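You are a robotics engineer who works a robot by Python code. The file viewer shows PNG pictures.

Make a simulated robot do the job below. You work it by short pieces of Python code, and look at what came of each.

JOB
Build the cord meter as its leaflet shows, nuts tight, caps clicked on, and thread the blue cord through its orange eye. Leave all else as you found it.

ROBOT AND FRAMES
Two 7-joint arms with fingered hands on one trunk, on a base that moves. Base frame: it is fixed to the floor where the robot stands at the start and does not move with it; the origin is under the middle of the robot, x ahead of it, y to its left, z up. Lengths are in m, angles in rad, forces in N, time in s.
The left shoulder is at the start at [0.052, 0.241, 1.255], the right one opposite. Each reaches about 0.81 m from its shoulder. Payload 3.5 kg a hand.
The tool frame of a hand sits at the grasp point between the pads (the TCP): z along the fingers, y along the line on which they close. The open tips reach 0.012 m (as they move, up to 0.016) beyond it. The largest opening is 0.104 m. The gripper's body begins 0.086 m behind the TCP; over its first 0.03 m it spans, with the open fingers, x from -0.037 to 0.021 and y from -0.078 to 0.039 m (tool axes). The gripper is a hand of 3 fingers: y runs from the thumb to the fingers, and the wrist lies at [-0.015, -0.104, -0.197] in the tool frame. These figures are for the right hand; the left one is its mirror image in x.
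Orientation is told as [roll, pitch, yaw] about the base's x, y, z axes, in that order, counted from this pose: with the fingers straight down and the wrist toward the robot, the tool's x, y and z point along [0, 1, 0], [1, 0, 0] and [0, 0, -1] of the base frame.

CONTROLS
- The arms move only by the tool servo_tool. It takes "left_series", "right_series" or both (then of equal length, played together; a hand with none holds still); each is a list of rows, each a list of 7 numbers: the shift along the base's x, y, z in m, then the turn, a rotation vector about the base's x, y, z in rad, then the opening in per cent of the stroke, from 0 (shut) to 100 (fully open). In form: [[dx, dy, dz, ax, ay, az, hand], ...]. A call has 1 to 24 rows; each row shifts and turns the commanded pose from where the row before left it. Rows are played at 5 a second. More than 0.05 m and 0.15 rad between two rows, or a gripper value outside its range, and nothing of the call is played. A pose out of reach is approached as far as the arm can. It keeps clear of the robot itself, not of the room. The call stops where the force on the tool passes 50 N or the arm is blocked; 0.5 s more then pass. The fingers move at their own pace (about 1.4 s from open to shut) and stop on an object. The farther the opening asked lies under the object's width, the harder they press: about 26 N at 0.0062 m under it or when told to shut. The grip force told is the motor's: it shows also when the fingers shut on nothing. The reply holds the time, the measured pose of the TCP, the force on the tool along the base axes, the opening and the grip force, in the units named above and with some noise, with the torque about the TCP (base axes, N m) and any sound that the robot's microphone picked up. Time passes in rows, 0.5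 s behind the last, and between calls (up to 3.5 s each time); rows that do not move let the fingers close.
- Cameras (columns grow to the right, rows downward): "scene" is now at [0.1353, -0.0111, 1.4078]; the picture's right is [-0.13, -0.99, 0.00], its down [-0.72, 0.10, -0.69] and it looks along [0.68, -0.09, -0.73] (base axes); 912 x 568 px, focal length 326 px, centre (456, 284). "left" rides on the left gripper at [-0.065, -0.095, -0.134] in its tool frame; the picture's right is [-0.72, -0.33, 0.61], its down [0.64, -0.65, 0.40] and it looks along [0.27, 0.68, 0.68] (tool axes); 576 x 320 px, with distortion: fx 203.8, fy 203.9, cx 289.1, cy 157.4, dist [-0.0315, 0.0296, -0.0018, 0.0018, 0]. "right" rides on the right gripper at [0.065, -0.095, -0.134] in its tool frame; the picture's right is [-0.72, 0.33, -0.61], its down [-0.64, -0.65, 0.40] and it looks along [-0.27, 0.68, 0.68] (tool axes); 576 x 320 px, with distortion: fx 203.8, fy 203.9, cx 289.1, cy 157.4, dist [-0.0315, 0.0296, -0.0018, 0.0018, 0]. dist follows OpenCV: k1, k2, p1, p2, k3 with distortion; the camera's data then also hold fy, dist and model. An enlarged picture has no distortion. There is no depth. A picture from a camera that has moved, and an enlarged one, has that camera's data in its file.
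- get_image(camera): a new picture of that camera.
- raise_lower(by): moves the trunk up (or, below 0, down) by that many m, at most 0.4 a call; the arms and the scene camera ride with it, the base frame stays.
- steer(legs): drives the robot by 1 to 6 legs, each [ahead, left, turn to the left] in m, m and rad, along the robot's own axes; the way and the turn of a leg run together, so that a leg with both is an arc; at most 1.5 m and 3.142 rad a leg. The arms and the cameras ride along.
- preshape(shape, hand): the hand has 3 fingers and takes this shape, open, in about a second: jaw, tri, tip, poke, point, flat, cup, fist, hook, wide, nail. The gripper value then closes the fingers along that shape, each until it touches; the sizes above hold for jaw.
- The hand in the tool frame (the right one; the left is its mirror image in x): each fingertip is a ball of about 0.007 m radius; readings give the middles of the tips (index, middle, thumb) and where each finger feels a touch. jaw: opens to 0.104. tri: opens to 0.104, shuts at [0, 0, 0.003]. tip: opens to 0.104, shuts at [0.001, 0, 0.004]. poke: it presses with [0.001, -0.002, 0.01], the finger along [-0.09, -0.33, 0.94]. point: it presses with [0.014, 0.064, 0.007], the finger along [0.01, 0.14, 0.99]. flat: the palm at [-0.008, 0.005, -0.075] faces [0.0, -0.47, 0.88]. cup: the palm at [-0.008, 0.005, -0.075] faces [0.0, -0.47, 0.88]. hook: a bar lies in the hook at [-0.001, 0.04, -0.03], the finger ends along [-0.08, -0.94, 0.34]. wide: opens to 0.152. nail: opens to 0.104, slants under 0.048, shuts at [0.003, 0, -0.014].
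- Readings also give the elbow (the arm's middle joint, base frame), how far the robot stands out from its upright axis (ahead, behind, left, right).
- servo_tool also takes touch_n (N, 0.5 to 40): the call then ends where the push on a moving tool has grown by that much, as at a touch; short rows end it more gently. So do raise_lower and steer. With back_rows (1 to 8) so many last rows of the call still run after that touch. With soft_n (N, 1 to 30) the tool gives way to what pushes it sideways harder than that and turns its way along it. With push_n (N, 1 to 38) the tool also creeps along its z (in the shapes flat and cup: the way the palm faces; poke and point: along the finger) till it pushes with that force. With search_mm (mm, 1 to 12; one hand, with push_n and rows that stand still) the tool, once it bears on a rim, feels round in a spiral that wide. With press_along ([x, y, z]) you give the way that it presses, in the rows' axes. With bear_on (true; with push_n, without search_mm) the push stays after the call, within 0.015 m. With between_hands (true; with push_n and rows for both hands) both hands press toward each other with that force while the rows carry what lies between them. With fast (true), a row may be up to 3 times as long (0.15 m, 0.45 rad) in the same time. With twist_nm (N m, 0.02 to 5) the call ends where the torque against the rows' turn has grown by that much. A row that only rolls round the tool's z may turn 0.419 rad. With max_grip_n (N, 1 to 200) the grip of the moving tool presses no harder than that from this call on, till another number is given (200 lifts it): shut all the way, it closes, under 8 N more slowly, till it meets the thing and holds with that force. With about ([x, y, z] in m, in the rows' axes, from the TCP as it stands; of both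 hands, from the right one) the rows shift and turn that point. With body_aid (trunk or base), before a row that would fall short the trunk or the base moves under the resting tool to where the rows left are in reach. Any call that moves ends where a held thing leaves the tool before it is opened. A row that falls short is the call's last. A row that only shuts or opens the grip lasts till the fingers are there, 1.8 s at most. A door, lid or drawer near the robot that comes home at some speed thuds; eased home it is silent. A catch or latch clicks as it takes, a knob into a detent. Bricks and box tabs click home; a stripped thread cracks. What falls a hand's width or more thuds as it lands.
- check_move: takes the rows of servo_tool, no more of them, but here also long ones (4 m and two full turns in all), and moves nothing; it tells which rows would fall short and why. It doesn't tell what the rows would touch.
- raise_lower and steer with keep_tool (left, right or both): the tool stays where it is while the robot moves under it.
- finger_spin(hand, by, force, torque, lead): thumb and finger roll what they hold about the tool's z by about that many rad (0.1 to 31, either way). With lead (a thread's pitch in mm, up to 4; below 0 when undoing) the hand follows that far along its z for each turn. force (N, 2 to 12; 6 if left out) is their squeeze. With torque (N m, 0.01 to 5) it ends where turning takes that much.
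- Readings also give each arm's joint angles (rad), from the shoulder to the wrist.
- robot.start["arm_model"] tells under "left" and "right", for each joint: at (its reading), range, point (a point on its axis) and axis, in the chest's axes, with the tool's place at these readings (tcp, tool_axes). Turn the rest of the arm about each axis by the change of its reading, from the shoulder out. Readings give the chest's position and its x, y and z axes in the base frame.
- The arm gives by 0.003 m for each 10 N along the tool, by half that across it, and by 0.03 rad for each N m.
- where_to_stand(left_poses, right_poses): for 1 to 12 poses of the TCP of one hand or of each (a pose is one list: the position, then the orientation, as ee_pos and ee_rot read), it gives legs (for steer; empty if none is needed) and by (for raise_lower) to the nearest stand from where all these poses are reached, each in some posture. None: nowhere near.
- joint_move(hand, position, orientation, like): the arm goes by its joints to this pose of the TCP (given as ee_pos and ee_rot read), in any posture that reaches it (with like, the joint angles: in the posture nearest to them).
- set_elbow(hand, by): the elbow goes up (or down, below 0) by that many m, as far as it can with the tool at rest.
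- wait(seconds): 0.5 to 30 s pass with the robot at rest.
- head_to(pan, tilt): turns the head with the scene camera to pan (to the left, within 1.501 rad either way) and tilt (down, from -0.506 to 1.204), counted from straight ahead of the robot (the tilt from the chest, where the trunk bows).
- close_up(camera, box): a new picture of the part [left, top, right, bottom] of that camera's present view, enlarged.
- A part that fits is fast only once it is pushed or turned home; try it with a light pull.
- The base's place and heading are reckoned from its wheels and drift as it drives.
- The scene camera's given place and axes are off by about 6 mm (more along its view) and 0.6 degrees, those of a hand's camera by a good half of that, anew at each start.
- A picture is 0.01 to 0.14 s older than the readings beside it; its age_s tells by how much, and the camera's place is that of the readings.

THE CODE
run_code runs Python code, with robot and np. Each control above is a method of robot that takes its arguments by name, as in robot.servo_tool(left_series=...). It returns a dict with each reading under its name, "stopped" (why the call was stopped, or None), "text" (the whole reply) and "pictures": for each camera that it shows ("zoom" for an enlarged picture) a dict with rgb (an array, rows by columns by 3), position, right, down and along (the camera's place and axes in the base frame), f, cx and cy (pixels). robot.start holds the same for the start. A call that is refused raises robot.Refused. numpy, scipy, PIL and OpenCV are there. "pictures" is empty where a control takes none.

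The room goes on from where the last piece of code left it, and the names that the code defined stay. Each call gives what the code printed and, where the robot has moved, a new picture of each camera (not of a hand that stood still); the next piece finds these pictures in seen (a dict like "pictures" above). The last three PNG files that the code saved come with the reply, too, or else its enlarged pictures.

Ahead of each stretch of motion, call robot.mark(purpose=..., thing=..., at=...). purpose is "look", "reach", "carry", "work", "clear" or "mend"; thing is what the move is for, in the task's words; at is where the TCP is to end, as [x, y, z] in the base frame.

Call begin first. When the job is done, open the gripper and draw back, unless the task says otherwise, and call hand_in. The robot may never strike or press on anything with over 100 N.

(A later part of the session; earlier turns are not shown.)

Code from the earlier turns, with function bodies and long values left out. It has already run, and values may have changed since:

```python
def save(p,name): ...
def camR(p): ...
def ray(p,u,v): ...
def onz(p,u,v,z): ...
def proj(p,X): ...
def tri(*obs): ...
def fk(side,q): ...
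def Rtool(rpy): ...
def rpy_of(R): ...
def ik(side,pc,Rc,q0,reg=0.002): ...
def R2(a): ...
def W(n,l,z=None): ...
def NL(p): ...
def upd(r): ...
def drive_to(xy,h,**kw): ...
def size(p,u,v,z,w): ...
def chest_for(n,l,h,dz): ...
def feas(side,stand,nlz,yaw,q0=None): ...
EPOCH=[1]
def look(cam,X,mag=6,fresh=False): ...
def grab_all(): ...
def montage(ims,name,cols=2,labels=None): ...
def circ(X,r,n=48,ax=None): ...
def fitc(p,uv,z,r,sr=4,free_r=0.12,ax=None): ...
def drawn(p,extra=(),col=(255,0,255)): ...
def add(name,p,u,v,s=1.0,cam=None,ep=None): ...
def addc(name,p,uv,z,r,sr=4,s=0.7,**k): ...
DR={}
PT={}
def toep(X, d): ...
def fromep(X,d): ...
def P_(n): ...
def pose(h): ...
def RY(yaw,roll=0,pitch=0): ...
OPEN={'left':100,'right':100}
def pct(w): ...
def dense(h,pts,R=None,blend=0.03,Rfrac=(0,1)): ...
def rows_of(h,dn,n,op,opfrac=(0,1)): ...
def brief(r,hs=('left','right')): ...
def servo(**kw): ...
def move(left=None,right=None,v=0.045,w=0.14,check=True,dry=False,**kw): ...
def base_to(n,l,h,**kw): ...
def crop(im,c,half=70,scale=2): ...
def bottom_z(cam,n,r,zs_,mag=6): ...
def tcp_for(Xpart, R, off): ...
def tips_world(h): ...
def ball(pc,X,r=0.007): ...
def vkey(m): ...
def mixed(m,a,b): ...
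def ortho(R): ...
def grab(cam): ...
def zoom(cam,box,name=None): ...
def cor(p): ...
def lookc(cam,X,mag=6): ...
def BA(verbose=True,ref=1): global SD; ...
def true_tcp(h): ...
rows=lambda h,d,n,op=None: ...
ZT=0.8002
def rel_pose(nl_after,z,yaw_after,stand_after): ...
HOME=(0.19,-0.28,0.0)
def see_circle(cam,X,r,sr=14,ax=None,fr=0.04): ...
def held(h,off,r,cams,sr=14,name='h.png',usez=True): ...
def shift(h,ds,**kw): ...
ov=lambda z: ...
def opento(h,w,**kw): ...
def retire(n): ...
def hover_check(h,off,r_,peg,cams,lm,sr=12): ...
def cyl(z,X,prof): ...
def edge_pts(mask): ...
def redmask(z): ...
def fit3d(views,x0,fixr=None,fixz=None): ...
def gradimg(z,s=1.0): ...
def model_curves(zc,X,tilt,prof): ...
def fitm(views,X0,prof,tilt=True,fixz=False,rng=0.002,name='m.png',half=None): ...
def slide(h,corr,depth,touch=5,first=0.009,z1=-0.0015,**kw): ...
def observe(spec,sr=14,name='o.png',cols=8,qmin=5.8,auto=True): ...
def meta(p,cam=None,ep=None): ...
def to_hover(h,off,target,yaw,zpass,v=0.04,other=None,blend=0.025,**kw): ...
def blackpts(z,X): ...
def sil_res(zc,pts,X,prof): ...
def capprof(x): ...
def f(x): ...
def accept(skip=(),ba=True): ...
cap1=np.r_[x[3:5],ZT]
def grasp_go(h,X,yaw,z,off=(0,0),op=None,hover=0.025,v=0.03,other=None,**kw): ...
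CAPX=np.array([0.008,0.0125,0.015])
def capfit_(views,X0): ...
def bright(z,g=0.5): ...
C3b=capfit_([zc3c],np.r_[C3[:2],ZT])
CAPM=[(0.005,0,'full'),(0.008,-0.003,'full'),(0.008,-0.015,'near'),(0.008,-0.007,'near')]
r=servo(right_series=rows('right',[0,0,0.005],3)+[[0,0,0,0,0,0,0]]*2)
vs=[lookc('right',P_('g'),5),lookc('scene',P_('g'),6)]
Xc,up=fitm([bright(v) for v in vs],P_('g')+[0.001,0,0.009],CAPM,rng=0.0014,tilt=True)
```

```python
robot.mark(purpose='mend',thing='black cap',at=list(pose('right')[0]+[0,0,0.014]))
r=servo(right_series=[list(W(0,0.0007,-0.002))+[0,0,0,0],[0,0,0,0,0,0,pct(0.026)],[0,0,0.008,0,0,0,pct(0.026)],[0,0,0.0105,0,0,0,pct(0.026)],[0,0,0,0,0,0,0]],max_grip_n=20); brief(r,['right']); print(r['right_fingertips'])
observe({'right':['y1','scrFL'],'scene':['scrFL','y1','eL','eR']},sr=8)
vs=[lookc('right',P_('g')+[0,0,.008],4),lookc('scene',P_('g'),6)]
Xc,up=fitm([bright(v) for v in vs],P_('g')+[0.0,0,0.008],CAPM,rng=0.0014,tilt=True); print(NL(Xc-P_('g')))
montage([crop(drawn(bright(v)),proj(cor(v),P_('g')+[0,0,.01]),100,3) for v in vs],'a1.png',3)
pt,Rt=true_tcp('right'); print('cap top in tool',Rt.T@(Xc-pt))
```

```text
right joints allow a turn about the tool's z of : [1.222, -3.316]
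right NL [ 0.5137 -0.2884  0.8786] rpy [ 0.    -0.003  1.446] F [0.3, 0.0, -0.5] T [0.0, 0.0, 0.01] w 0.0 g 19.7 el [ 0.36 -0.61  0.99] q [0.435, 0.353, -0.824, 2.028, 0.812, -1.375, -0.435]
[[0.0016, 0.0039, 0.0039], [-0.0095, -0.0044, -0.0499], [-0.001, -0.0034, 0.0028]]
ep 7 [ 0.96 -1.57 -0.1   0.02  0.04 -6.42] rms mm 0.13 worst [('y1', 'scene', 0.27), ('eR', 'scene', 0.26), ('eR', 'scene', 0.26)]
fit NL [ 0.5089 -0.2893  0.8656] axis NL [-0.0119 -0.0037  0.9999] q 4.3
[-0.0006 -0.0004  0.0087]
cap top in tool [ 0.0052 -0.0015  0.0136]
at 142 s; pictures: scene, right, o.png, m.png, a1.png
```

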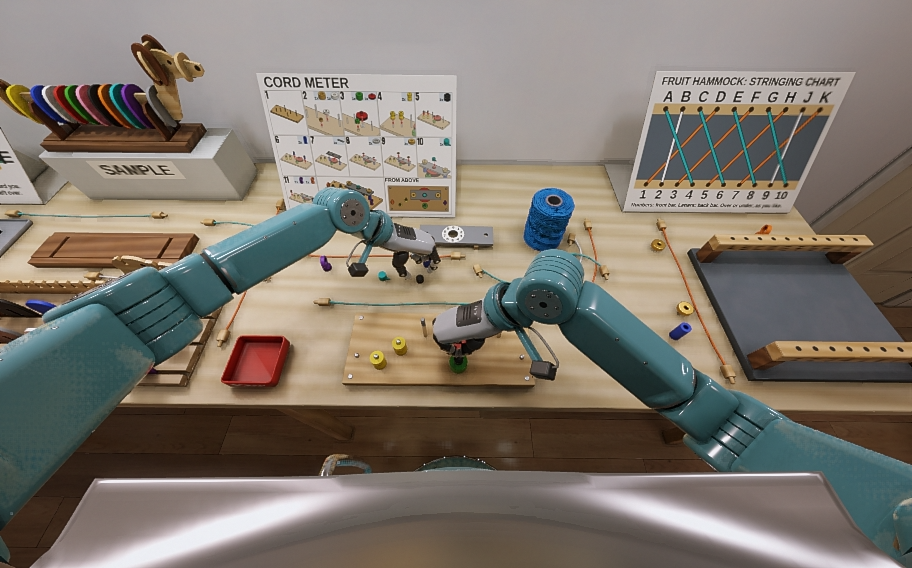

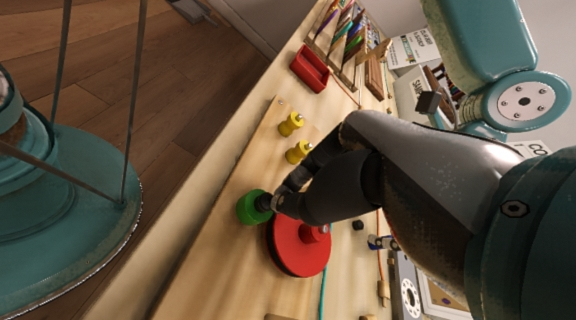

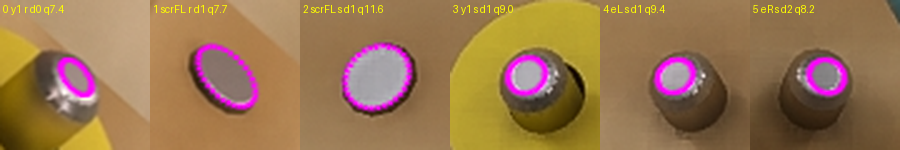

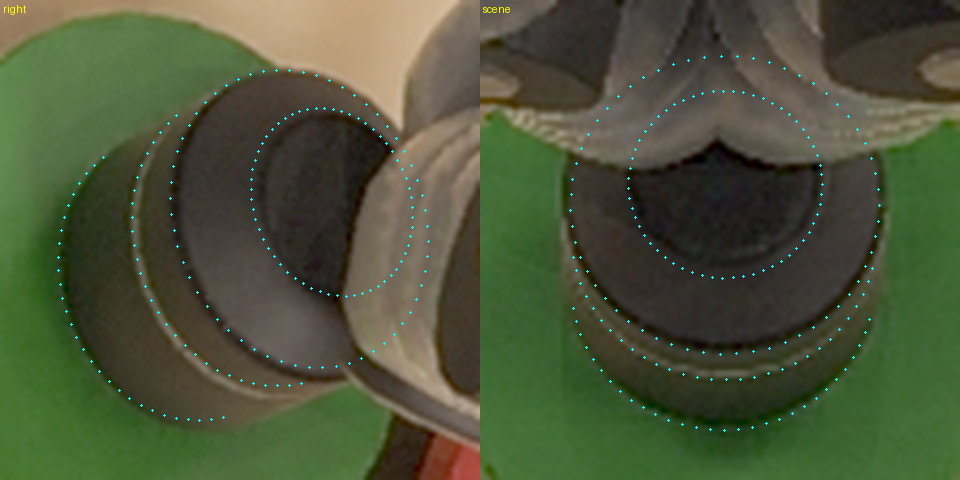

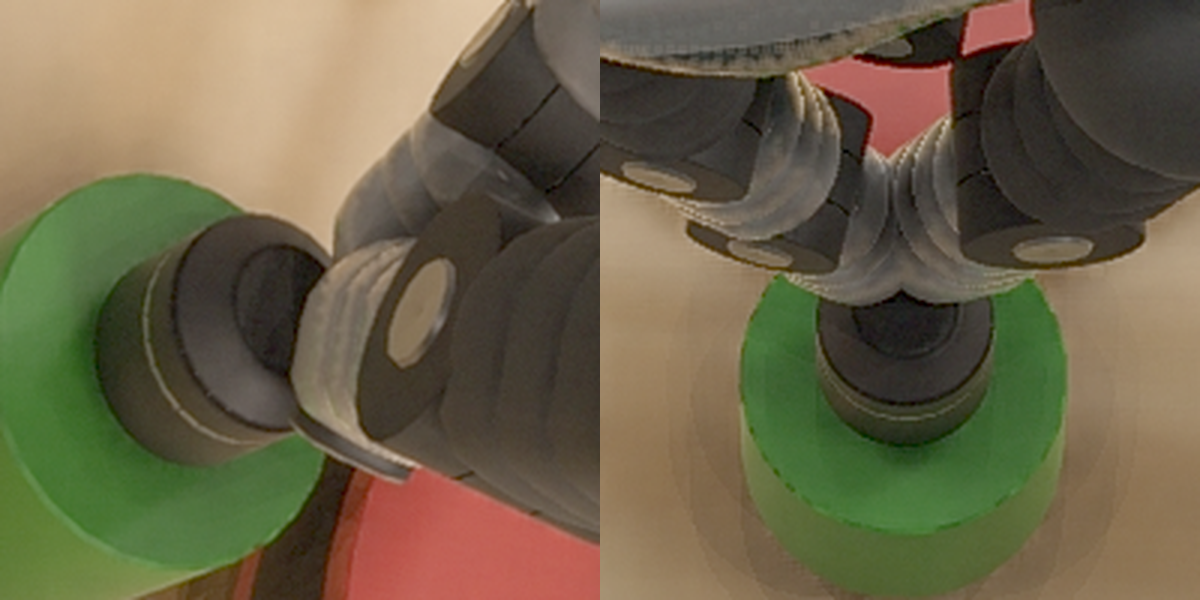

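```python
d=np.r_[P_('g')[:2],0]-np.r_[(pt+Rt@np.array([0.0005,0.0,0]))[:2],0]; print(NL(d))
robot.mark(purpose='work',thing='black cap',at=list(pose('right')[0]+d-[0,0,0.004]))
r=servo(right_series=[[d[0],d[1],0,0,0,0,0],[0,0,-0.002,0,0,0,0]]); 
r=servo(right_series=[[0,0,0,0,0,0,0]]*8,push_n=25); brief(r,['right']); print(r['right_fingertips'])
grab_all(); vs=[lookc('right',P_('g')+[0,0,.008],4),lookc('scene',P_('g'),6)]
montage([crop(drawn(bright(v)),proj(cor(v),P_('g')+[0,0,.01]),100,3) for v in vs],'a1.png',3)
```

```text
[-0.0042 -0.0005  0.    ]
left_mean force : [-0.03, 0.08, 0.21]
right_mean force : [-1.03, -3.03, 19.17]
right_touch : [None, None, [0.0016, -0.0041, 0.0088]]
right joints allow a turn about the tool's z of : [1.047, -3.316]
heard : snap
right NL [ 0.5105 -0.2883  0.8733] rpy [-0.004 -0.009  1.447] F [-0.5, -4.0, 24.4] T [-0.18, 0.03, 0.01] w 0.0 g 5.3 el [ 0.35 -0.61  0.99] q [0.421, 0.358, -0.833, 2.025, 0.801, -1.351, -0.443]
[[0.0016, 0.0039, 0.0039], [-0.0102, -0.0041, -0.0522], [-0.0013, -0.0056, 0.0034]]
at 145 s; pictures: scene, right, a1.png
```

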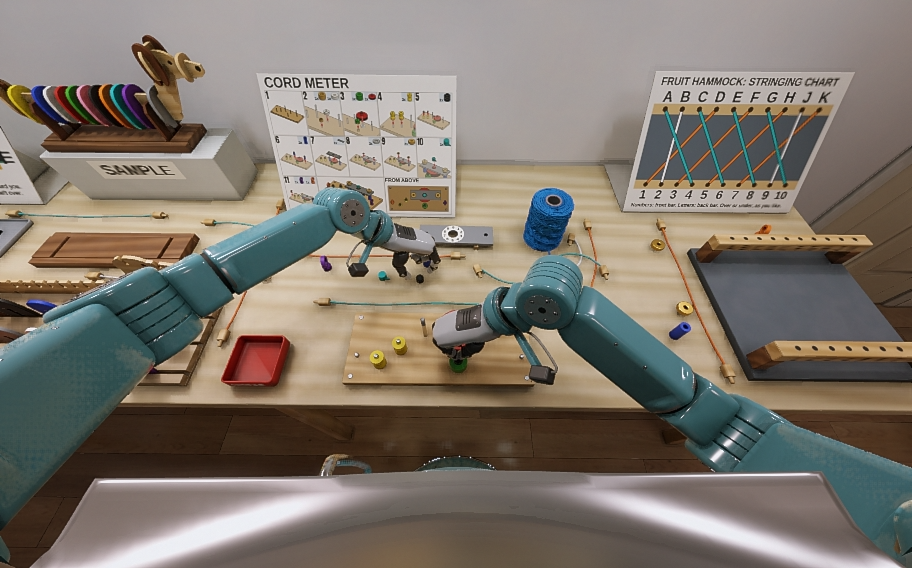

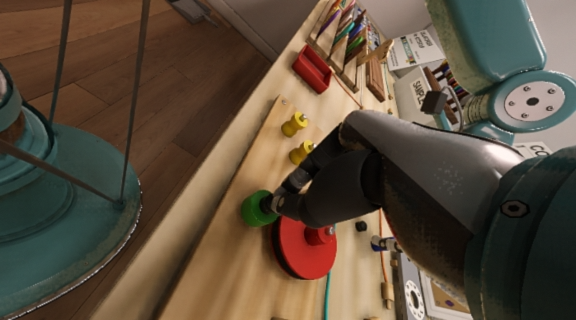

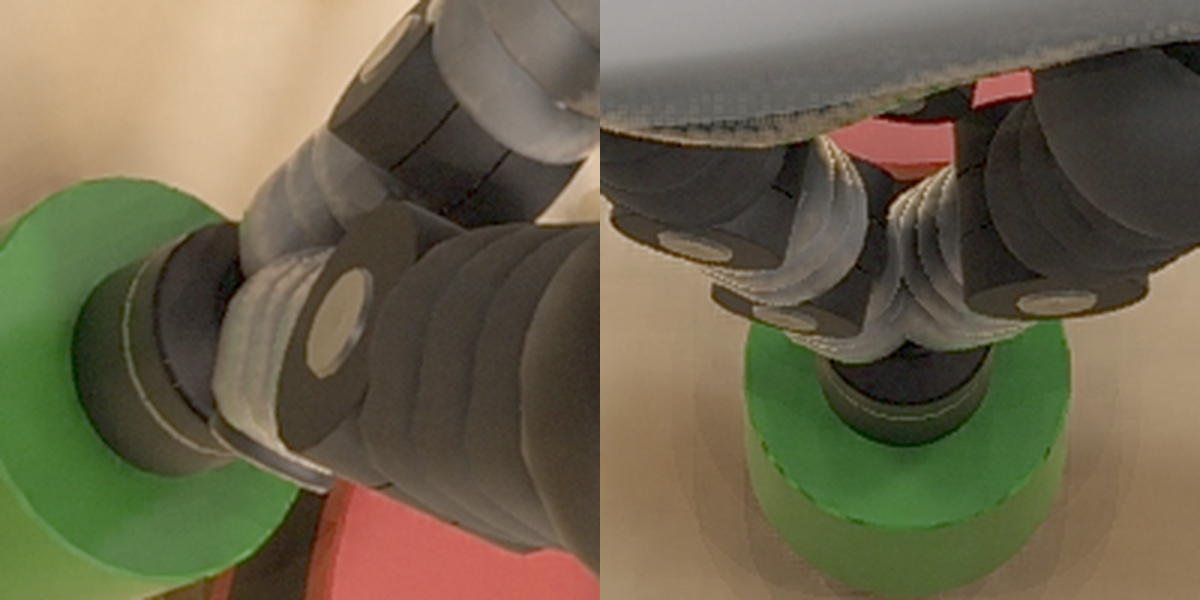

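```python
r=servo(right_series=[[0,0,0.006,0,0,0,0],[0,0,0.007,0,0,0,0],[0,0,0,0,0,0,pct(0.028)]]); brief(r,['right'])
dz=0.863-pose('right')[0][2]
r=servo(right_series=rows('right',[0,0,dz],3)+[[0,0,0,0,0,0,0]]*2+rows('right',[0,0,0.003],2,op=0)+[[0,0,0,0,0,0,0]]*2,max_grip_n=12); brief(r,['right'])
```

```text
right joints allow a turn about the tool's z of : [1.047, -3.316]
right NL [ 0.5108 -0.2891  0.8748] rpy [-0.001 -0.002  1.446] F [0.9, -0.2, -0.1] T [0.01, 0.0, 0.04] w 0.0287 g 0.0 el [ 0.36 -0.61  0.99] q [0.424, 0.36, -0.831, 2.033, 0.805, -1.363, -0.435]
left_mean force : [0.07, 0.16, 0.07]
right_mean force : [-0.21, 1.06, -5.39]
right_touch : [[0.0004, 0.0087, 0.0036], None, [0.0001, -0.0076, 0.0041]]
right joints allow a turn about the tool's z of : [1.047, -3.316]
right NL [ 0.5109 -0.2888  0.8648] rpy [-0.001 -0.002  1.446] F [1.1, 0.2, -5.0] T [-0.04, -0.02, 0.0] w 0.0136 g 11.7 el [ 0.35 -0.61  0.99] q [0.412, 0.363, -0.838, 2.011, 0.798, -1.335, -0.454]
at 150 s; pictures: scene, right
```

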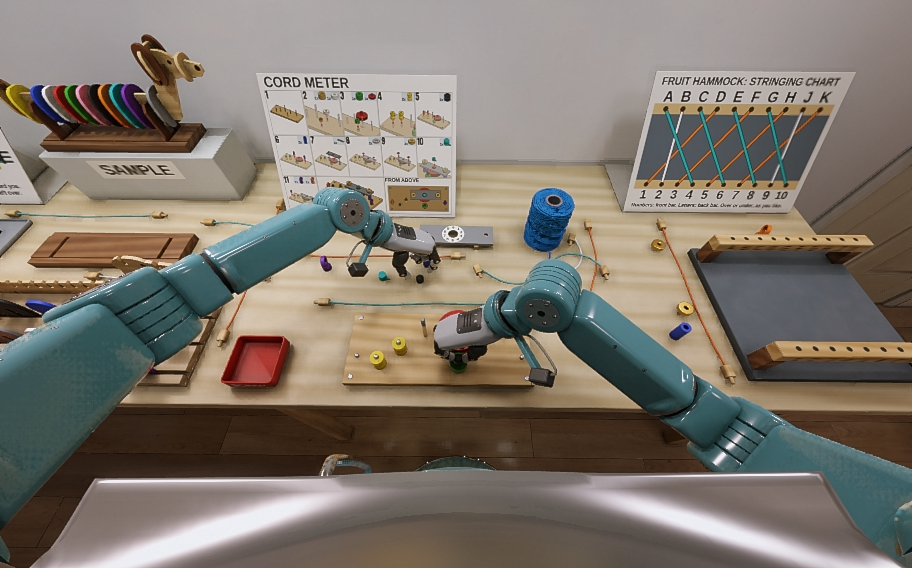

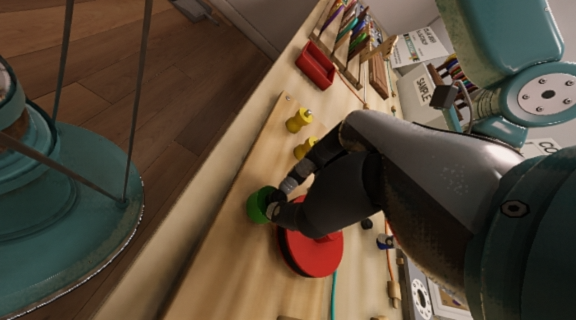

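```python
grab('left'); zl_=lookc('left',cap1+[0,0,.008],6); cc1=capfit_([zl_],cap1); pl,Rl_=true_tcp('left'); print(Rl_.T@(cc1-pl),NL(cc1),NL(cap1))
cm=0.5*(cc1+cap1); d=tcp_for(cc1,Rl_,(-0.0004,-0.0005))-pl; d[2]=0.8137-0.5*(pl[2]+pose('left')[0][2]); print(NL(d))
robot.mark(purpose='reach',thing='second black cap',at=list(pose('left')[0]+d))
o=pct(0.03)
r=servo(left_series=[[d[0],d[1],d[2]*0.35,0,0,0,o],[0,0,d[2]*0.35,0,0,0,o],[0,0,d[2]*0.2,0,0,0,o],[0,0,d[2]*0.1,0,0,0,o]],right_series=[[0,0,-0.002,0,0,0,pct(0.03)],[0,0,0,0,0,0,pct(0.03)],[0,0,0.006,0,0,0,pct(0.03)],[0,0,0.016,0,0,0,pct(0.03)]]); brief(r)
r=servo(left_series=[[0,0,0,0,0,0,0]]*3,max_grip_n=9); brief(r,['left']); print(r['left_fingertips'])
```

```text
[-0.0017 -0.0009  0.0308] [ 0.7092 -0.2095  0.8002] [ 0.7099 -0.209   0.8002]
[-0.0013  0.0001 -0.0177]
left joints allow a turn about the tool's z of : [0.698, -2.793]
right joints allow a turn about the tool's z of : [1.047, -3.316]
left NL [ 0.7086 -0.2103  0.814 ] rpy [ 0.005  0.004 -1.245] F [-0.5, -0.5, -0.9] T [0.0, 0.01, -0.01] w 0.0281 g 0.1 el [0.47 0.05 1.08] q [0.951, 0.401, -1.178, 1.168, 1.37, -0.862, -0.74]
right NL [ 0.5112 -0.2902  0.8859] rpy [-0.003 -0.002  1.446] F [0.3, 0.2, 0.4] T [0.0, 0.02, 0.02] w 0.0296 g 0.0 el [ 0.36 -0.61  0.99] q [0.442, 0.36, -0.826, 2.058, 0.815, -1.391, -0.41]
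left_mean force : [0.18, -0.11, 0.2]
left_touch : [[0.0004, 0.0058, 0.0045], None, [0.0007, -0.0107, 0.0027]]
right_mean force : [0.14, -0.06, -0.08]
left joints allow a turn about the tool's z of : [0.698, -2.793]
left NL [ 0.7087 -0.2101  0.814 ] rpy [ 0.003  0.004 -1.248] F [-0.9, 0.0, 0.6] T [-0.01, 0.04, 0.02] w 0.0126 g 8.8 el [0.47 0.05 1.08] q [0.951, 0.401, -1.178, 1.168, 1.37, -0.862, -0.74]
[[-0.0011, 0.0102, 0.0035], [0.0084, -0.003, -0.0543], [-0.0005, -0.0159, 0.0029]]
at 153 s; pictures: scene, right, left, 726_zoom.png
```

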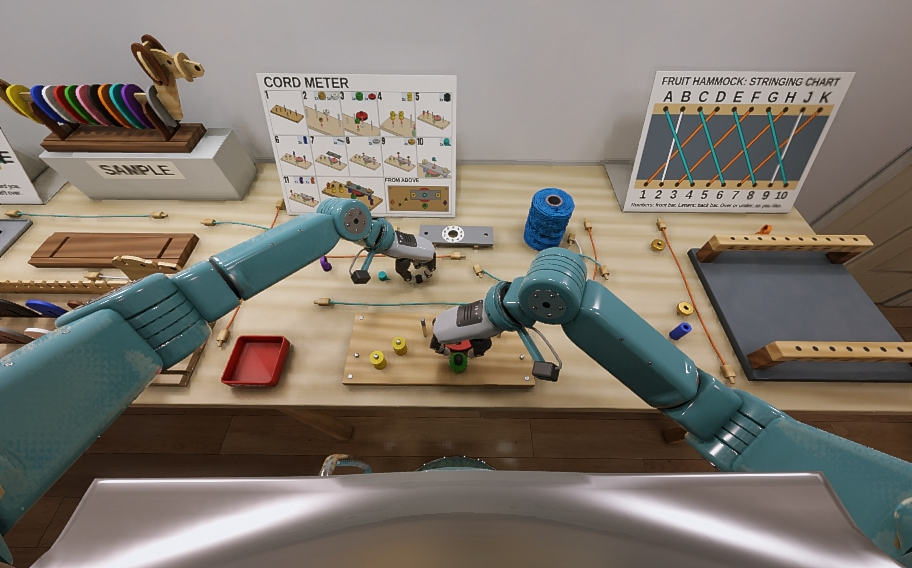

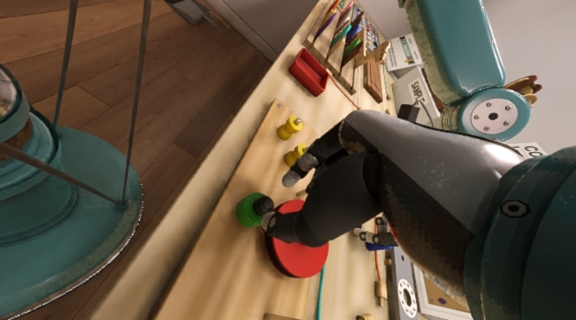

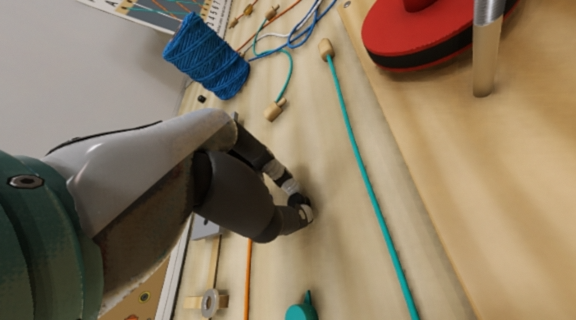

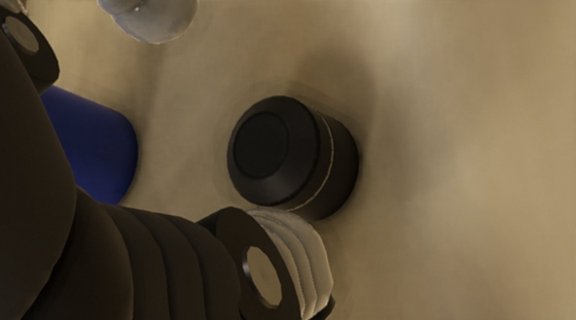

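```python
offc=np.array([0.0,-0.0025,0.8138-(ZT+0.015)])
pt,_=true_tcp('left'); grab('left'); pt,_=true_tcp('left'); Rn=RY(-1.25); q=pose('left')[0]; d=P_('y1')+[0,0,0.015+0.004]-Rn@offc-pt; p=pose('right')[0]
robot.mark(purpose='carry',thing='second black cap',at=list(q+d-[0,0,0.011]))
r=move(left=dict(pts=[q+W(-0.01,0.005,0.08),q+d+[0,0,0.025],q+d],R=Rn,blend=0.04),right=dict(pts=[p+W(0,-0.02,0.05),W(0.67,-0.38,0.945)],R=RY(1.3),blend=0.03),v=0.035)
observe({'scene':['scrFL','scrFR','eR','sR','y2'],'right':['sR','sL','scrBR','eL','plR'],'left':['y2','eL','scrFL','scrFR','sL','sR']},sr=12)
def cap_views(h,X): return [v for v in (lookc(h,X-[0,0,.008],5),lookc('scene',X-[0,0,.008],6),lookc('left' if h=='right' else 'right',X-[0,0,.008],6)) if v is not None]
CAPM=[(0.0047,0,'full'),(0.0082,-0.0032,'full'),(0.0082,-0.0152,'near'),(0.0082,-0.0072,'near')]
pt,Rt=true_tcp('left'); Xg=pt+Rt@offc; vb=[bright(v) for v in cap_views('left',Xg)]
Xc,up=fitm(vb,Xg,CAPM,rng=0.0021,tilt=False); print('err',NL(P_('y1')-(Xc-up*0.015)),Rt.T@(Xc-pt))
Xc,up=fitm(vb,Xc,CAPM,rng=0.0007,tilt=True); print('err',NL(P_('y1')-(Xc-up*0.015)),Rt.T@(Xc-pt))
```

```text
left_touch : [[0.0, 0.0059, 0.0045], None, [0.0, -0.0103, 0.0026]]
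left joints allow a turn about the tool's z of : [4.014, -2.094]
right joints allow a turn about the tool's z of : [2.094, -2.443]
left NL [ 0.519  -0.1487  0.8736] rpy [-0.001 -0.004 -1.254] F [0.5, -0.2, 0.3] T [0.01, -0.01, -0.03] w 0.0115 g 9.2 el [0.36 0.19 1.11] q [0.716, 0.993, -1.196, 2.182, 1.031, -0.84, -0.176]
right NL [ 0.6693 -0.3789  0.9471] rpy [-0.002 -0.003  1.3  ] F [0.4, 0.4, -0.8] T [-0.03, -0.01, 0.03] w 0.0301 g 0.0 el [ 0.43 -0.62  1.05] q [0.752, 0.394, -0.586, 1.665, 1.091, -1.464, -0.599]
ep 7 [ 1.07 -1.59 -0.09  0.03  0.05 -6.51] rms mm 0.13 worst [('y1', 'scene', 0.28), ('y2', 'scene', 0.27), ('eR', 'scene', 0.24)]
fit NL [ 0.5189 -0.1466  0.8772] axis NL [0. 0. 1.] q 4.53
err [-0.0014  0.0005 -0.0052] [ 0.0007 -0.002  -0.0033]
fit NL [ 0.5193 -0.1462  0.8768] axis NL [0.0364 0.0363 0.9987] q 4.6
err [-0.0013  0.0007 -0.0049] [ 0.0012 -0.0022 -0.003 ]
at 155 s; pictures: scene, right, left, o.png, m.png
```

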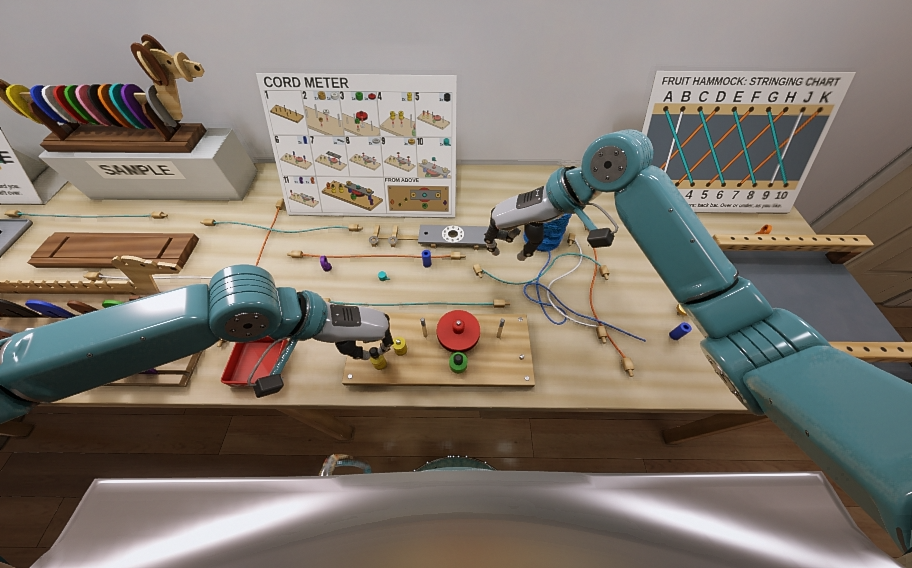

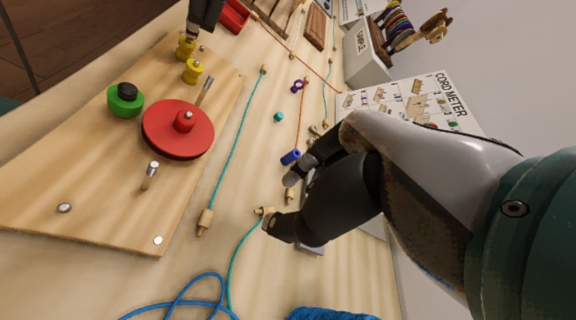

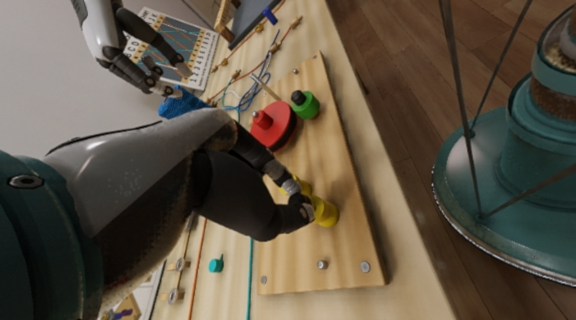

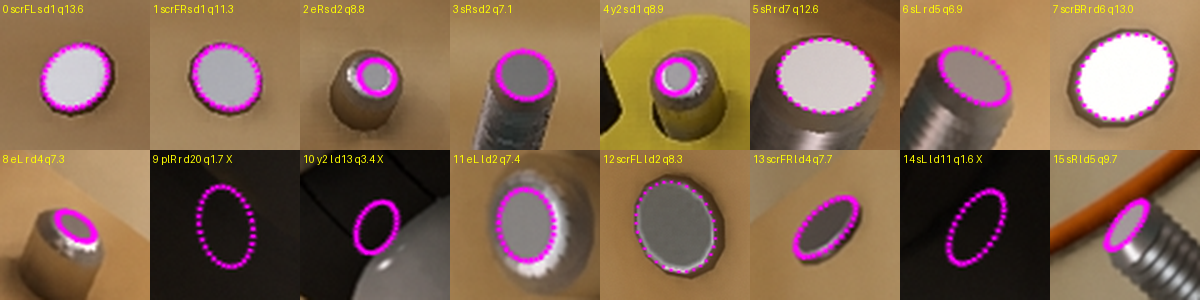

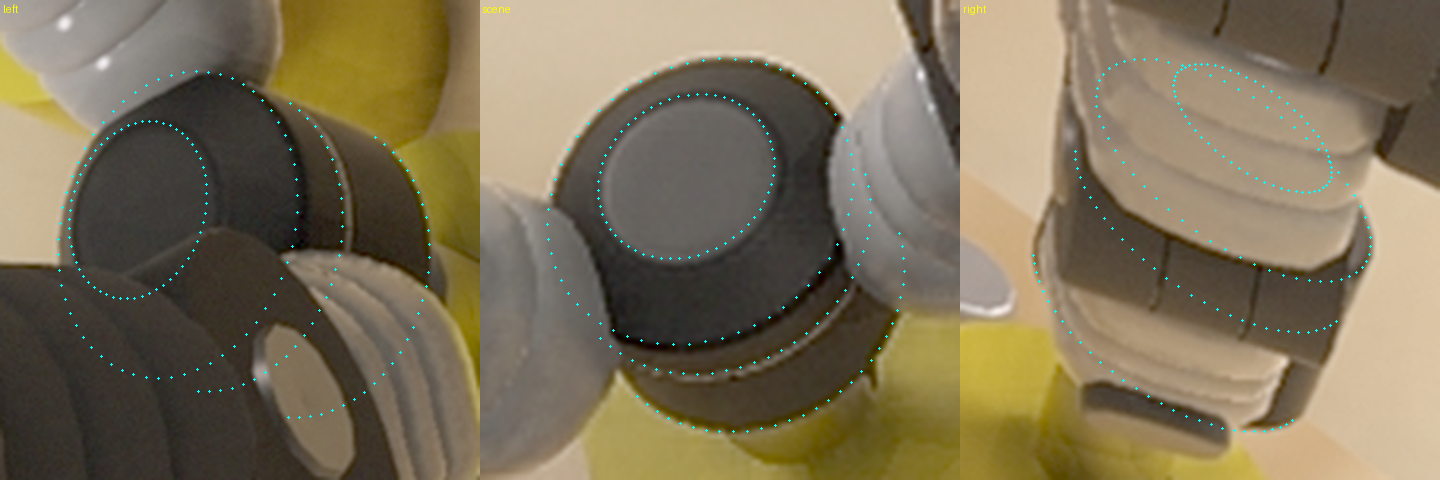

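```python
robot.mark(purpose='work',thing='second black cap',at=list(pose('left')[0]+W(-0.0013,0.0006,-0.012)))
r=servo(left_series=[list(W(-0.0013,0.0006,-0.001))+[0,0,0,0]]+rows('left',[0,0,-0.012],6),touch_n=6); brief(r,['left'])
if pose('left')[0][2]<0.8645:
    r=servo(left_series=[[0,0,0,0,0,0,0]]*6,push_n=18,max_grip_n=14); brief(r,['left'])
```

```text
left_touch : [[0.0, 0.007, 0.0047], None, [0.0006, -0.0102, 0.0028]]
left joints allow a turn about the tool's z of : [4.014, -2.269]
left NL [ 0.517  -0.1492  0.8627] rpy [ 0.    -0.004 -1.255] F [-0.9, -0.3, 3.6] T [0.01, 0.04, 0.0] w 0.0122 g 7.8 el [0.36 0.19 1.11] q [0.695, 0.986, -1.206, 2.157, 1.012, -0.815, -0.19]
left_mean force : [-2.84, 0.09, 13.22]
left_touch : [[-0.0007, 0.0051, 0.0036], None, [-0.0003, -0.0124, 0.0031]]
right_mean force : [0.13, -0.12, -0.25]
left joints allow a turn about the tool's z of : [4.014, -2.269]
heard : snap
left NL [ 0.5158 -0.1507  0.8565] rpy [ 0.005 -0.011 -1.253] F [-2.4, -0.6, 16.9] T [-0.01, 0.01, 0.05] w 0.0125 g 14.4 el [0.36 0.19 1.11] q [0.681, 0.977, -1.21, 2.145, 0.995, -0.799, -0.192]
at 159 s; pictures: scene, left
```

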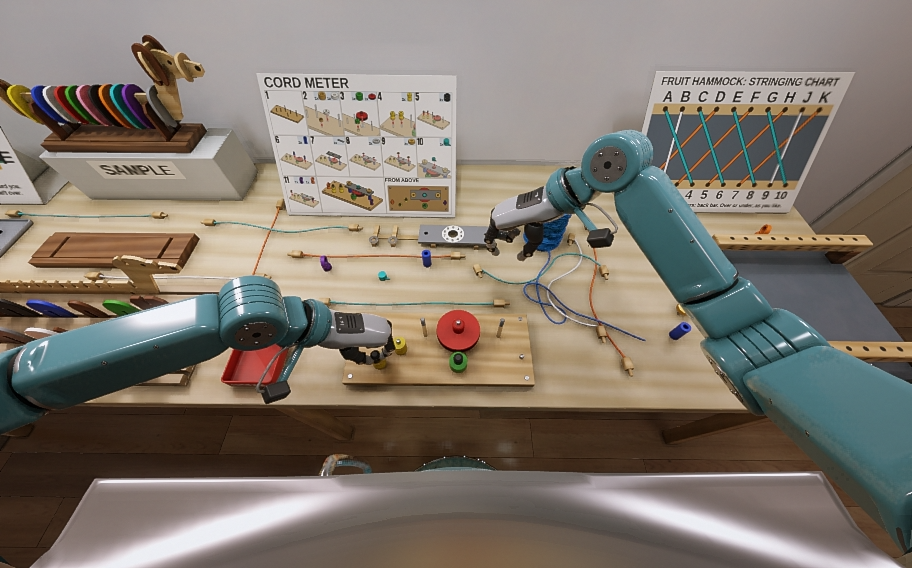

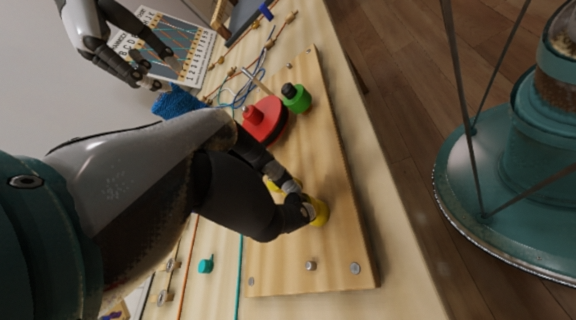

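```python
def pull_check(h,up):
    r=servo(**{h+'_series':rows(h,[0,0,up],4)+[[0,0,0,0,0,0,OPEN[h]]]*2}); brief(r,[h]); return r[h+'_mean force'][2]
fz=pull_check('left',0.0095)
```

```text
left_mean force : [-1.24, -4.02, -2.26]
left_touch : [[0.0005, 0.0055, 0.0024], None, [0.0002, -0.0106, 0.0019]]
right_mean force : [-0.08, -0.27, -0.33]
left joints allow a turn about the tool's z of : [4.014, -2.269]
left NL [ 0.5152 -0.1495  0.8579] rpy [-0.001 -0.003 -1.252] F [-0.9, -3.0, -2.5] T [-0.03, 0.0, 0.02] w 0.0123 g 14.2 el [0.35 0.19 1.11] q [0.684, 0.979, -1.208, 2.152, 0.998, -0.812, -0.187]
at 160 s; pictures: scene
```

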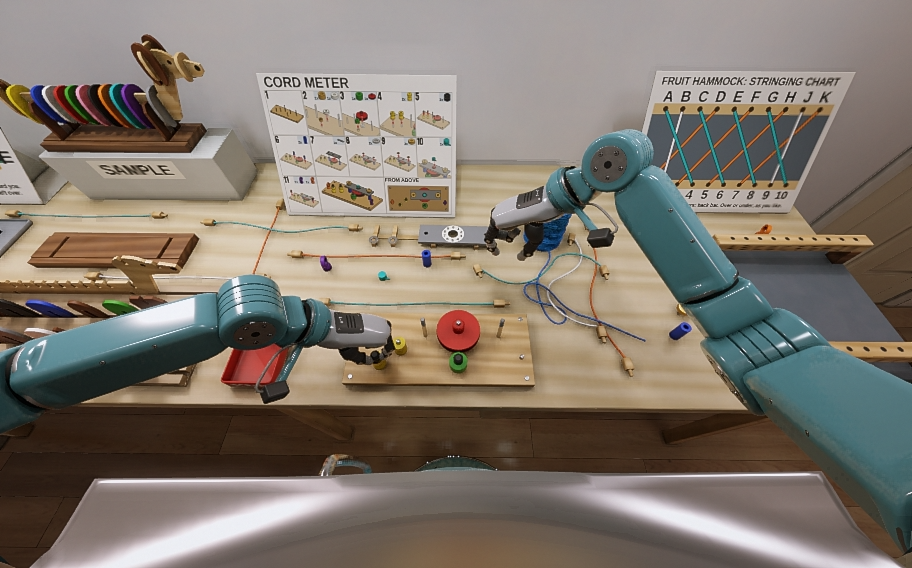

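```python
q=pose('left')[0]
robot.mark(purpose='clear',thing='second black cap',at=list(q+[0,0,0.03]))
r=servo(left_series=[[0,0,0,0,0,0,pct(0.028)],[0,0,0.008,0,0,0,pct(0.028)],[0,0,0.022,0,0,0,pct(0.028)]])
cap3=toep(fromep(C3b,DR[4]),DR[EPOCH[0]]); PT['cap3b']=fromep(C3b,DR[4])
robot.mark(purpose='reach',thing='third black cap',at=list(np.r_[cap3[:2],0.814]))
r=move(left=dict(pts=[q+[0,0,0.07],W(0.64,-0.11,0.93)],R=RY(-0.9),op=pct(0.036),blend=0.03),right=dict(pts=[W(0.79,-0.59,0.97)],R=RY(0.95),op=pct(0.034)))
CS=(0.225,-0.34,0.62)
r=base_to(*CS,keep_tool='both')
observe({'scene':['y2','sL','scrFL','scrBL','eL','scrBR','plL'],'right':['plL','plC','plR','blue1','scrBR','sR'],'left':['y2','eL','scrFL','sL','scrBL']},sr=18)
```

```text
left joints allow a turn about the tool's z of : [3.142, -1.571]
right joints allow a turn about the tool's z of : [2.793, -0.349]
left NL [ 0.6403 -0.1116  0.9296] rpy [-0.001  0.002 -0.899] F [0.4, 0.5, 0.1] T [0.02, 0.01, 0.05] w 0.0373 g 0.1 el [0.4  0.18 1.13] q [0.878, 0.925, -1.037, 1.96, 1.115, -0.974, 0.002]
right NL [ 0.7904 -0.5908  0.9691] rpy [0.    0.    0.958] F [-0.6, 0.3, -1.0] T [0.01, 0.03, -0.01] w 0.0339 g 0.1 el [ 0.47 -0.67  1.12] q [1.018, 0.541, -0.41, 1.009, 1.185, -1.424, -0.916]
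base [ 0.2273 -0.3425] 0.62 t 170.3
left NL [ 0.6392 -0.1098  0.929 ] rpy [ 0.005  0.002 -0.898] F [0.1, 0.2, 0.3] T [0.02, -0.03, 0.06] w 0.0373 g 0.0 el [0.32 0.07 1.12] q [1.117, 0.213, -1.196, 1.372, 1.319, -1.117, -0.553]
right NL [ 0.79   -0.5885  0.969 ] rpy [-0.002 -0.001  0.956] F [-0.4, 0.1, -0.8] T [0.0, 0.0, -0.02] w 0.0339 g 0.1 el [ 0.48 -0.74  1.08] q [-0.428, 0.815, 0.885, 1.883, 1.363, -1.396, -0.602]
ep 8 [ 1.4  -1.63 -0.04 -0.01 -0.   -4.81] rms mm 0.11 worst [('eL', 'scene', 0.25), ('y2', 'scene', 0.24), ('y2', 'left', 0.18)]
at 170 s; pictures: scene, right, left, o.png
```

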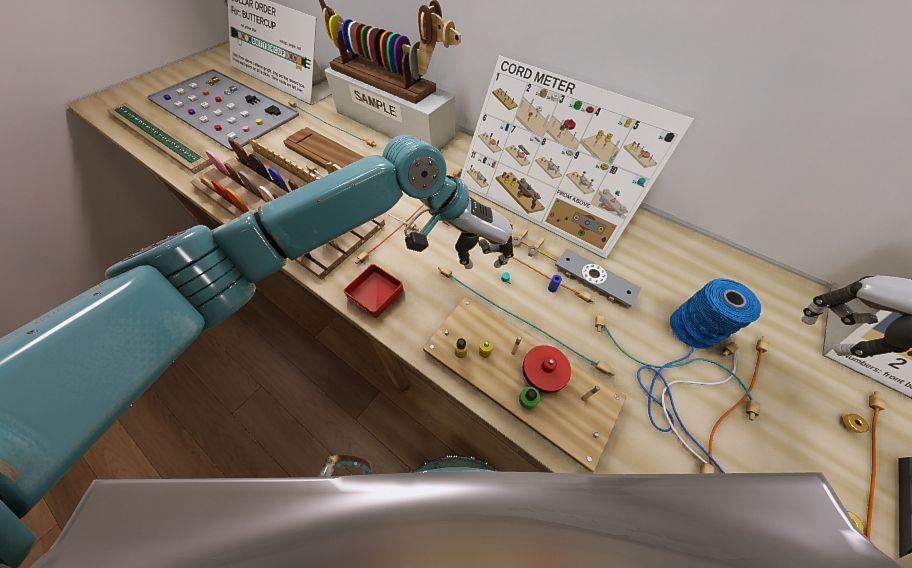

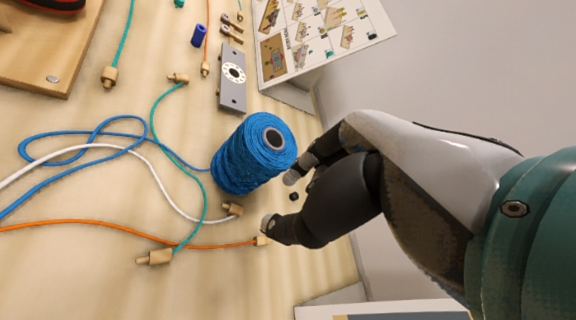

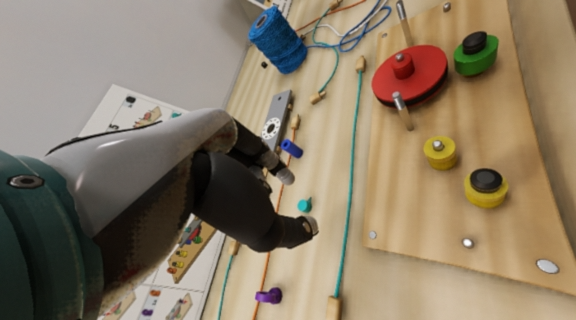

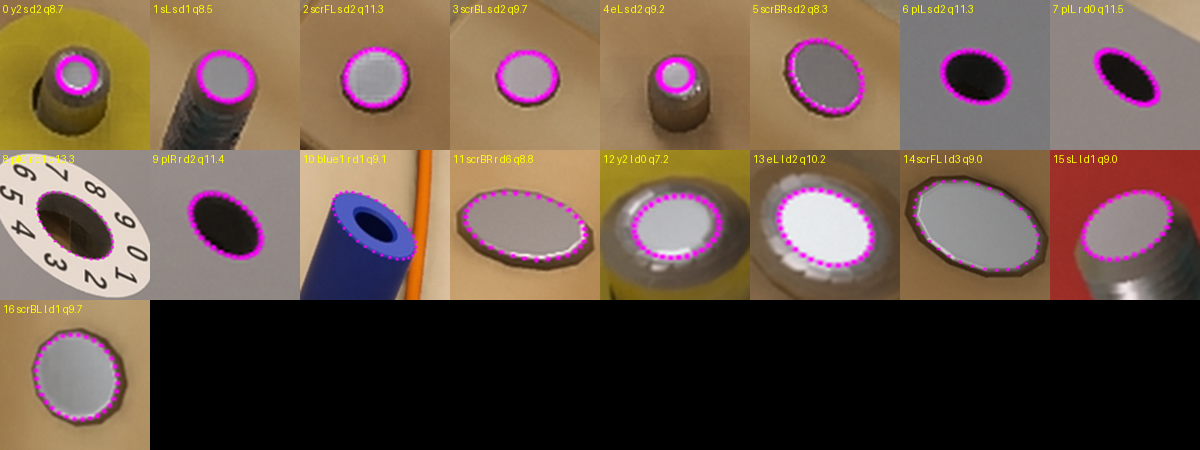

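```python
cordR=zoom('right',[0,90,230,260],'a1.png'); cordS=zoom('scene',[620,320,790,480],'a2.png')
cap3=P_('cap3b'); print(NL(cap3))
pt,_=true_tcp('right'); Rn=RY(0.95); tg=tcp_for(cap3,Rn,(0.0004,-0.001)); tg[2]=0.833; d=tg-pt; p=pose('right')[0]
via=p+d+W(-0.004,-0.008,0); via[2]=0.965
r=move(right=dict(pts=[via,p+d],R=Rn,blend=0.05),v=0.035)
grab('right'); zr_=lookc('right',cap3+[0,0,.008],6); cc=capfit_([zr_],cap3); pt,Rt=true_tcp('right'); print(NL(cc),Rt.T@(cc-pt))
drawn(zr_,cyl(zr_,cc,[(r_,ZT+dz) for r_,dz in capprof(CAPX)])).save('a3.png')
```

```text
[ 0.9482 -0.5375  0.8001]
right joints allow a turn about the tool's z of : [2.443, -0.175]
right NL [ 0.95   -0.5351  0.833 ] rpy [ 0.003 -0.003  0.947] F [0.3, -0.3, 0.4] T [0.0, 0.01, 0.01] w 0.0339 g 0.0 el [ 0.63 -0.63  1.09] q [0.508, 0.852, -0.01, 0.792, 1.339, -1.063, -1.068]
[ 0.9511 -0.5353  0.8001] [-0.0005  0.0008  0.0335]
at 173 s; pictures: scene, right, a1.png, a2.png, a3.png
```

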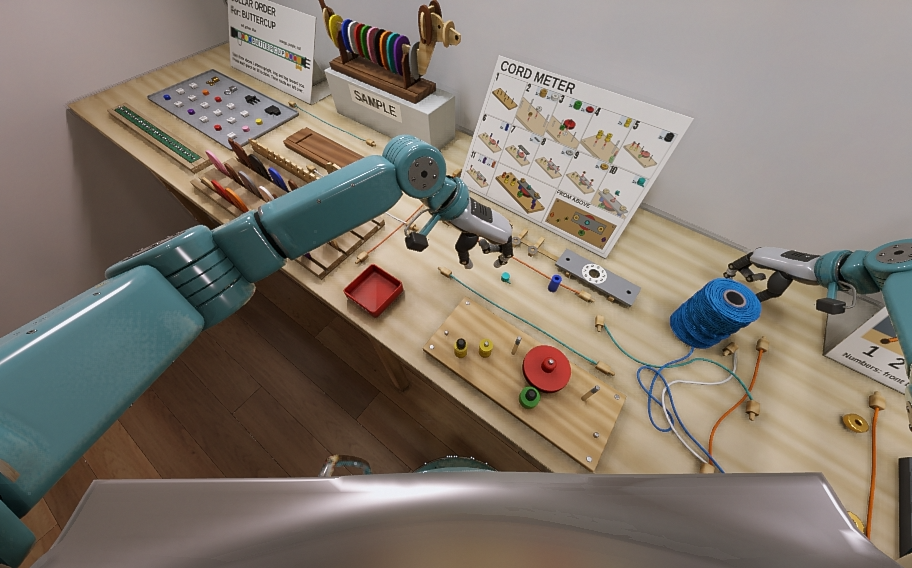

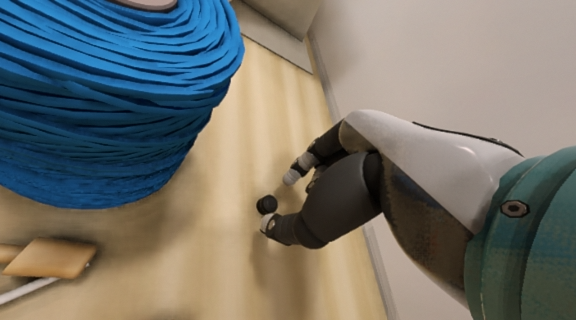

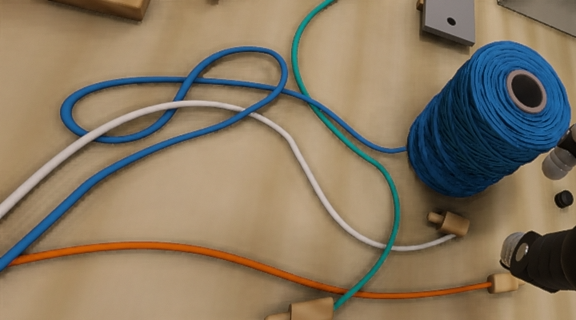

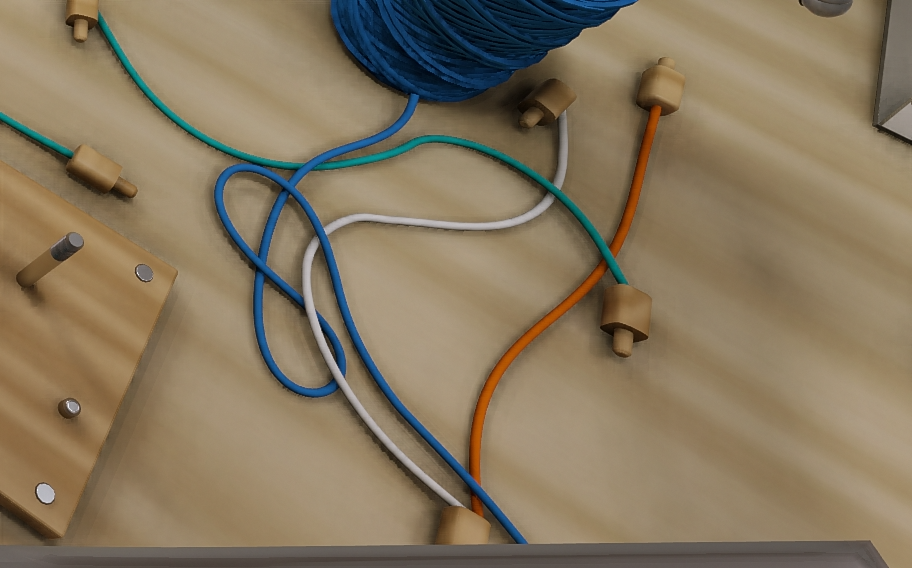

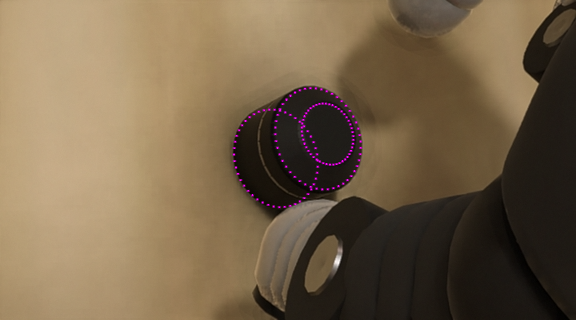

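```python
d=tcp_for(cc,Rt,(0.0003,-0.001))-pt; d[2]=0.8137-0.5*(pt[2]+pose('right')[0][2]); o=pct(0.03)
r=servo(right_series=[[d[0],d[1],d[2]*0.35,0,0,0,o],[0,0,d[2]*0.35,0,0,0,o],[0,0,d[2]*0.2,0,0,0,o],[0,0,d[2]*0.1,0,0,0,o]]); brief(r,['right'])
r=servo(right_series=[[0,0,0,0,0,0,0]]*3,max_grip_n=9); brief(r,['right']); print(r['right_fingertips'])
if r['right_width']>0.008:
    p=pose('right')[0]
    robot.mark(purpose='carry',thing='third black cap',at=list(W(0.545,-0.182,0.862)))
    r=move(right=dict(pts=[p+W(-0.004,-0.01,0.15),W(0.76,-0.55,0.975)],R=RY(1.05),blend=0.06),v=0.04)
    r=base_to(*HOME,keep_tool='both')
    observe({'scene':['y2','sL','sR','scrFL','scrFR','eL','scrBR','eR'],'right':['plL','plC','plR','blue1','scrBR','sR'],'left':['y2','eL','scrFL','sL','scrBL']},sr=18)
```

```text
right_touch : [None, None, [0.0042, -0.0257, 0.0128]]
right joints allow a turn about the tool's z of : [2.443, 0.0]
right NL [ 0.9519 -0.5366  0.8122] rpy [ 0.003 -0.003  0.947] F [0.2, 0.5, 0.4] T [0.0, 0.03, 0.01] w 0.0293 g 0.1 el [ 0.64 -0.61  1.09] q [0.56, 0.813, -0.021, 0.675, 1.335, -1.035, -1.157]
left_mean force : [-0.12, 0.06, 0.02]
right_mean force : [0.39, 0.53, 1.74]
right_touch : [[-0.0003, 0.0096, 0.0053], None, [0.0001, -0.0083, 0.003]]
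right joints allow a turn about the tool's z of : [2.443, 0.0]
right NL [ 0.9517 -0.5367  0.8122] rpy [ 0.003 -0.001  0.947] F [-0.7, 0.2, 1.7] T [0.0, 0.02, 0.02] w 0.011 g 9.0 el [ 0.64 -0.61  1.09] q [0.56, 0.813, -0.021, 0.675, 1.335, -1.035, -1.155]
[[0.0001, 0.0128, 0.0037], [-0.009, -0.0046, -0.0515], [-0.0003, -0.013, 0.0036]]
right_touch : [[0.0004, 0.0085, 0.0042], None, [0.0007, -0.0084, 0.0027]]
right joints allow a turn about the tool's z of : [1.571, -2.967]
right NL [ 0.7591 -0.5505  0.9762] rpy [-0.004  0.004  1.055] F [0.6, -0.2, -0.6] T [-0.02, 0.01, -0.01] w 0.0118 g 9.0 el [ 0.47 -0.75  1.09] q [-0.48, 0.813, 0.857, 2.046, 1.381, -1.388, -0.541]
base [ 0.1916 -0.2768] -0.009 t 183.9
right_touch : [[-0.0001, 0.0086, 0.0038], None, [0.0012, -0.008, 0.0029]]
left NL [ 0.6413 -0.1139  0.93  ] rpy [ 0.003  0.002 -0.907] F [0.3, -0.2, 0.4] T [-0.01, -0.01, -0.01] w 0.0374 g 0.1 el [0.4  0.18 1.12] q [0.874, 0.911, -1.035, 1.963, 1.098, -0.984, 0.012]
right NL [ 0.7576 -0.5547  0.9766] rpy [-0.004  0.002  1.044] F [-0.5, 0.1, -0.3] T [0.05, 0.0, 0.01] w 0.0118 g 9.3 el [ 0.45 -0.68  1.11] q [0.941, 0.607, -0.483, 1.257, 1.269, -1.431, -0.815]
ep 9 [ 1.5  -2.72  0.   -0.    0.02 -8.83] rms mm 0.12 worst [('y2', 'scene', 0.27), ('eR', 'scene', 0.21), ('eL', 'scene', 0.17)]
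at 184 s; pictures: scene, right, left, o.png
```

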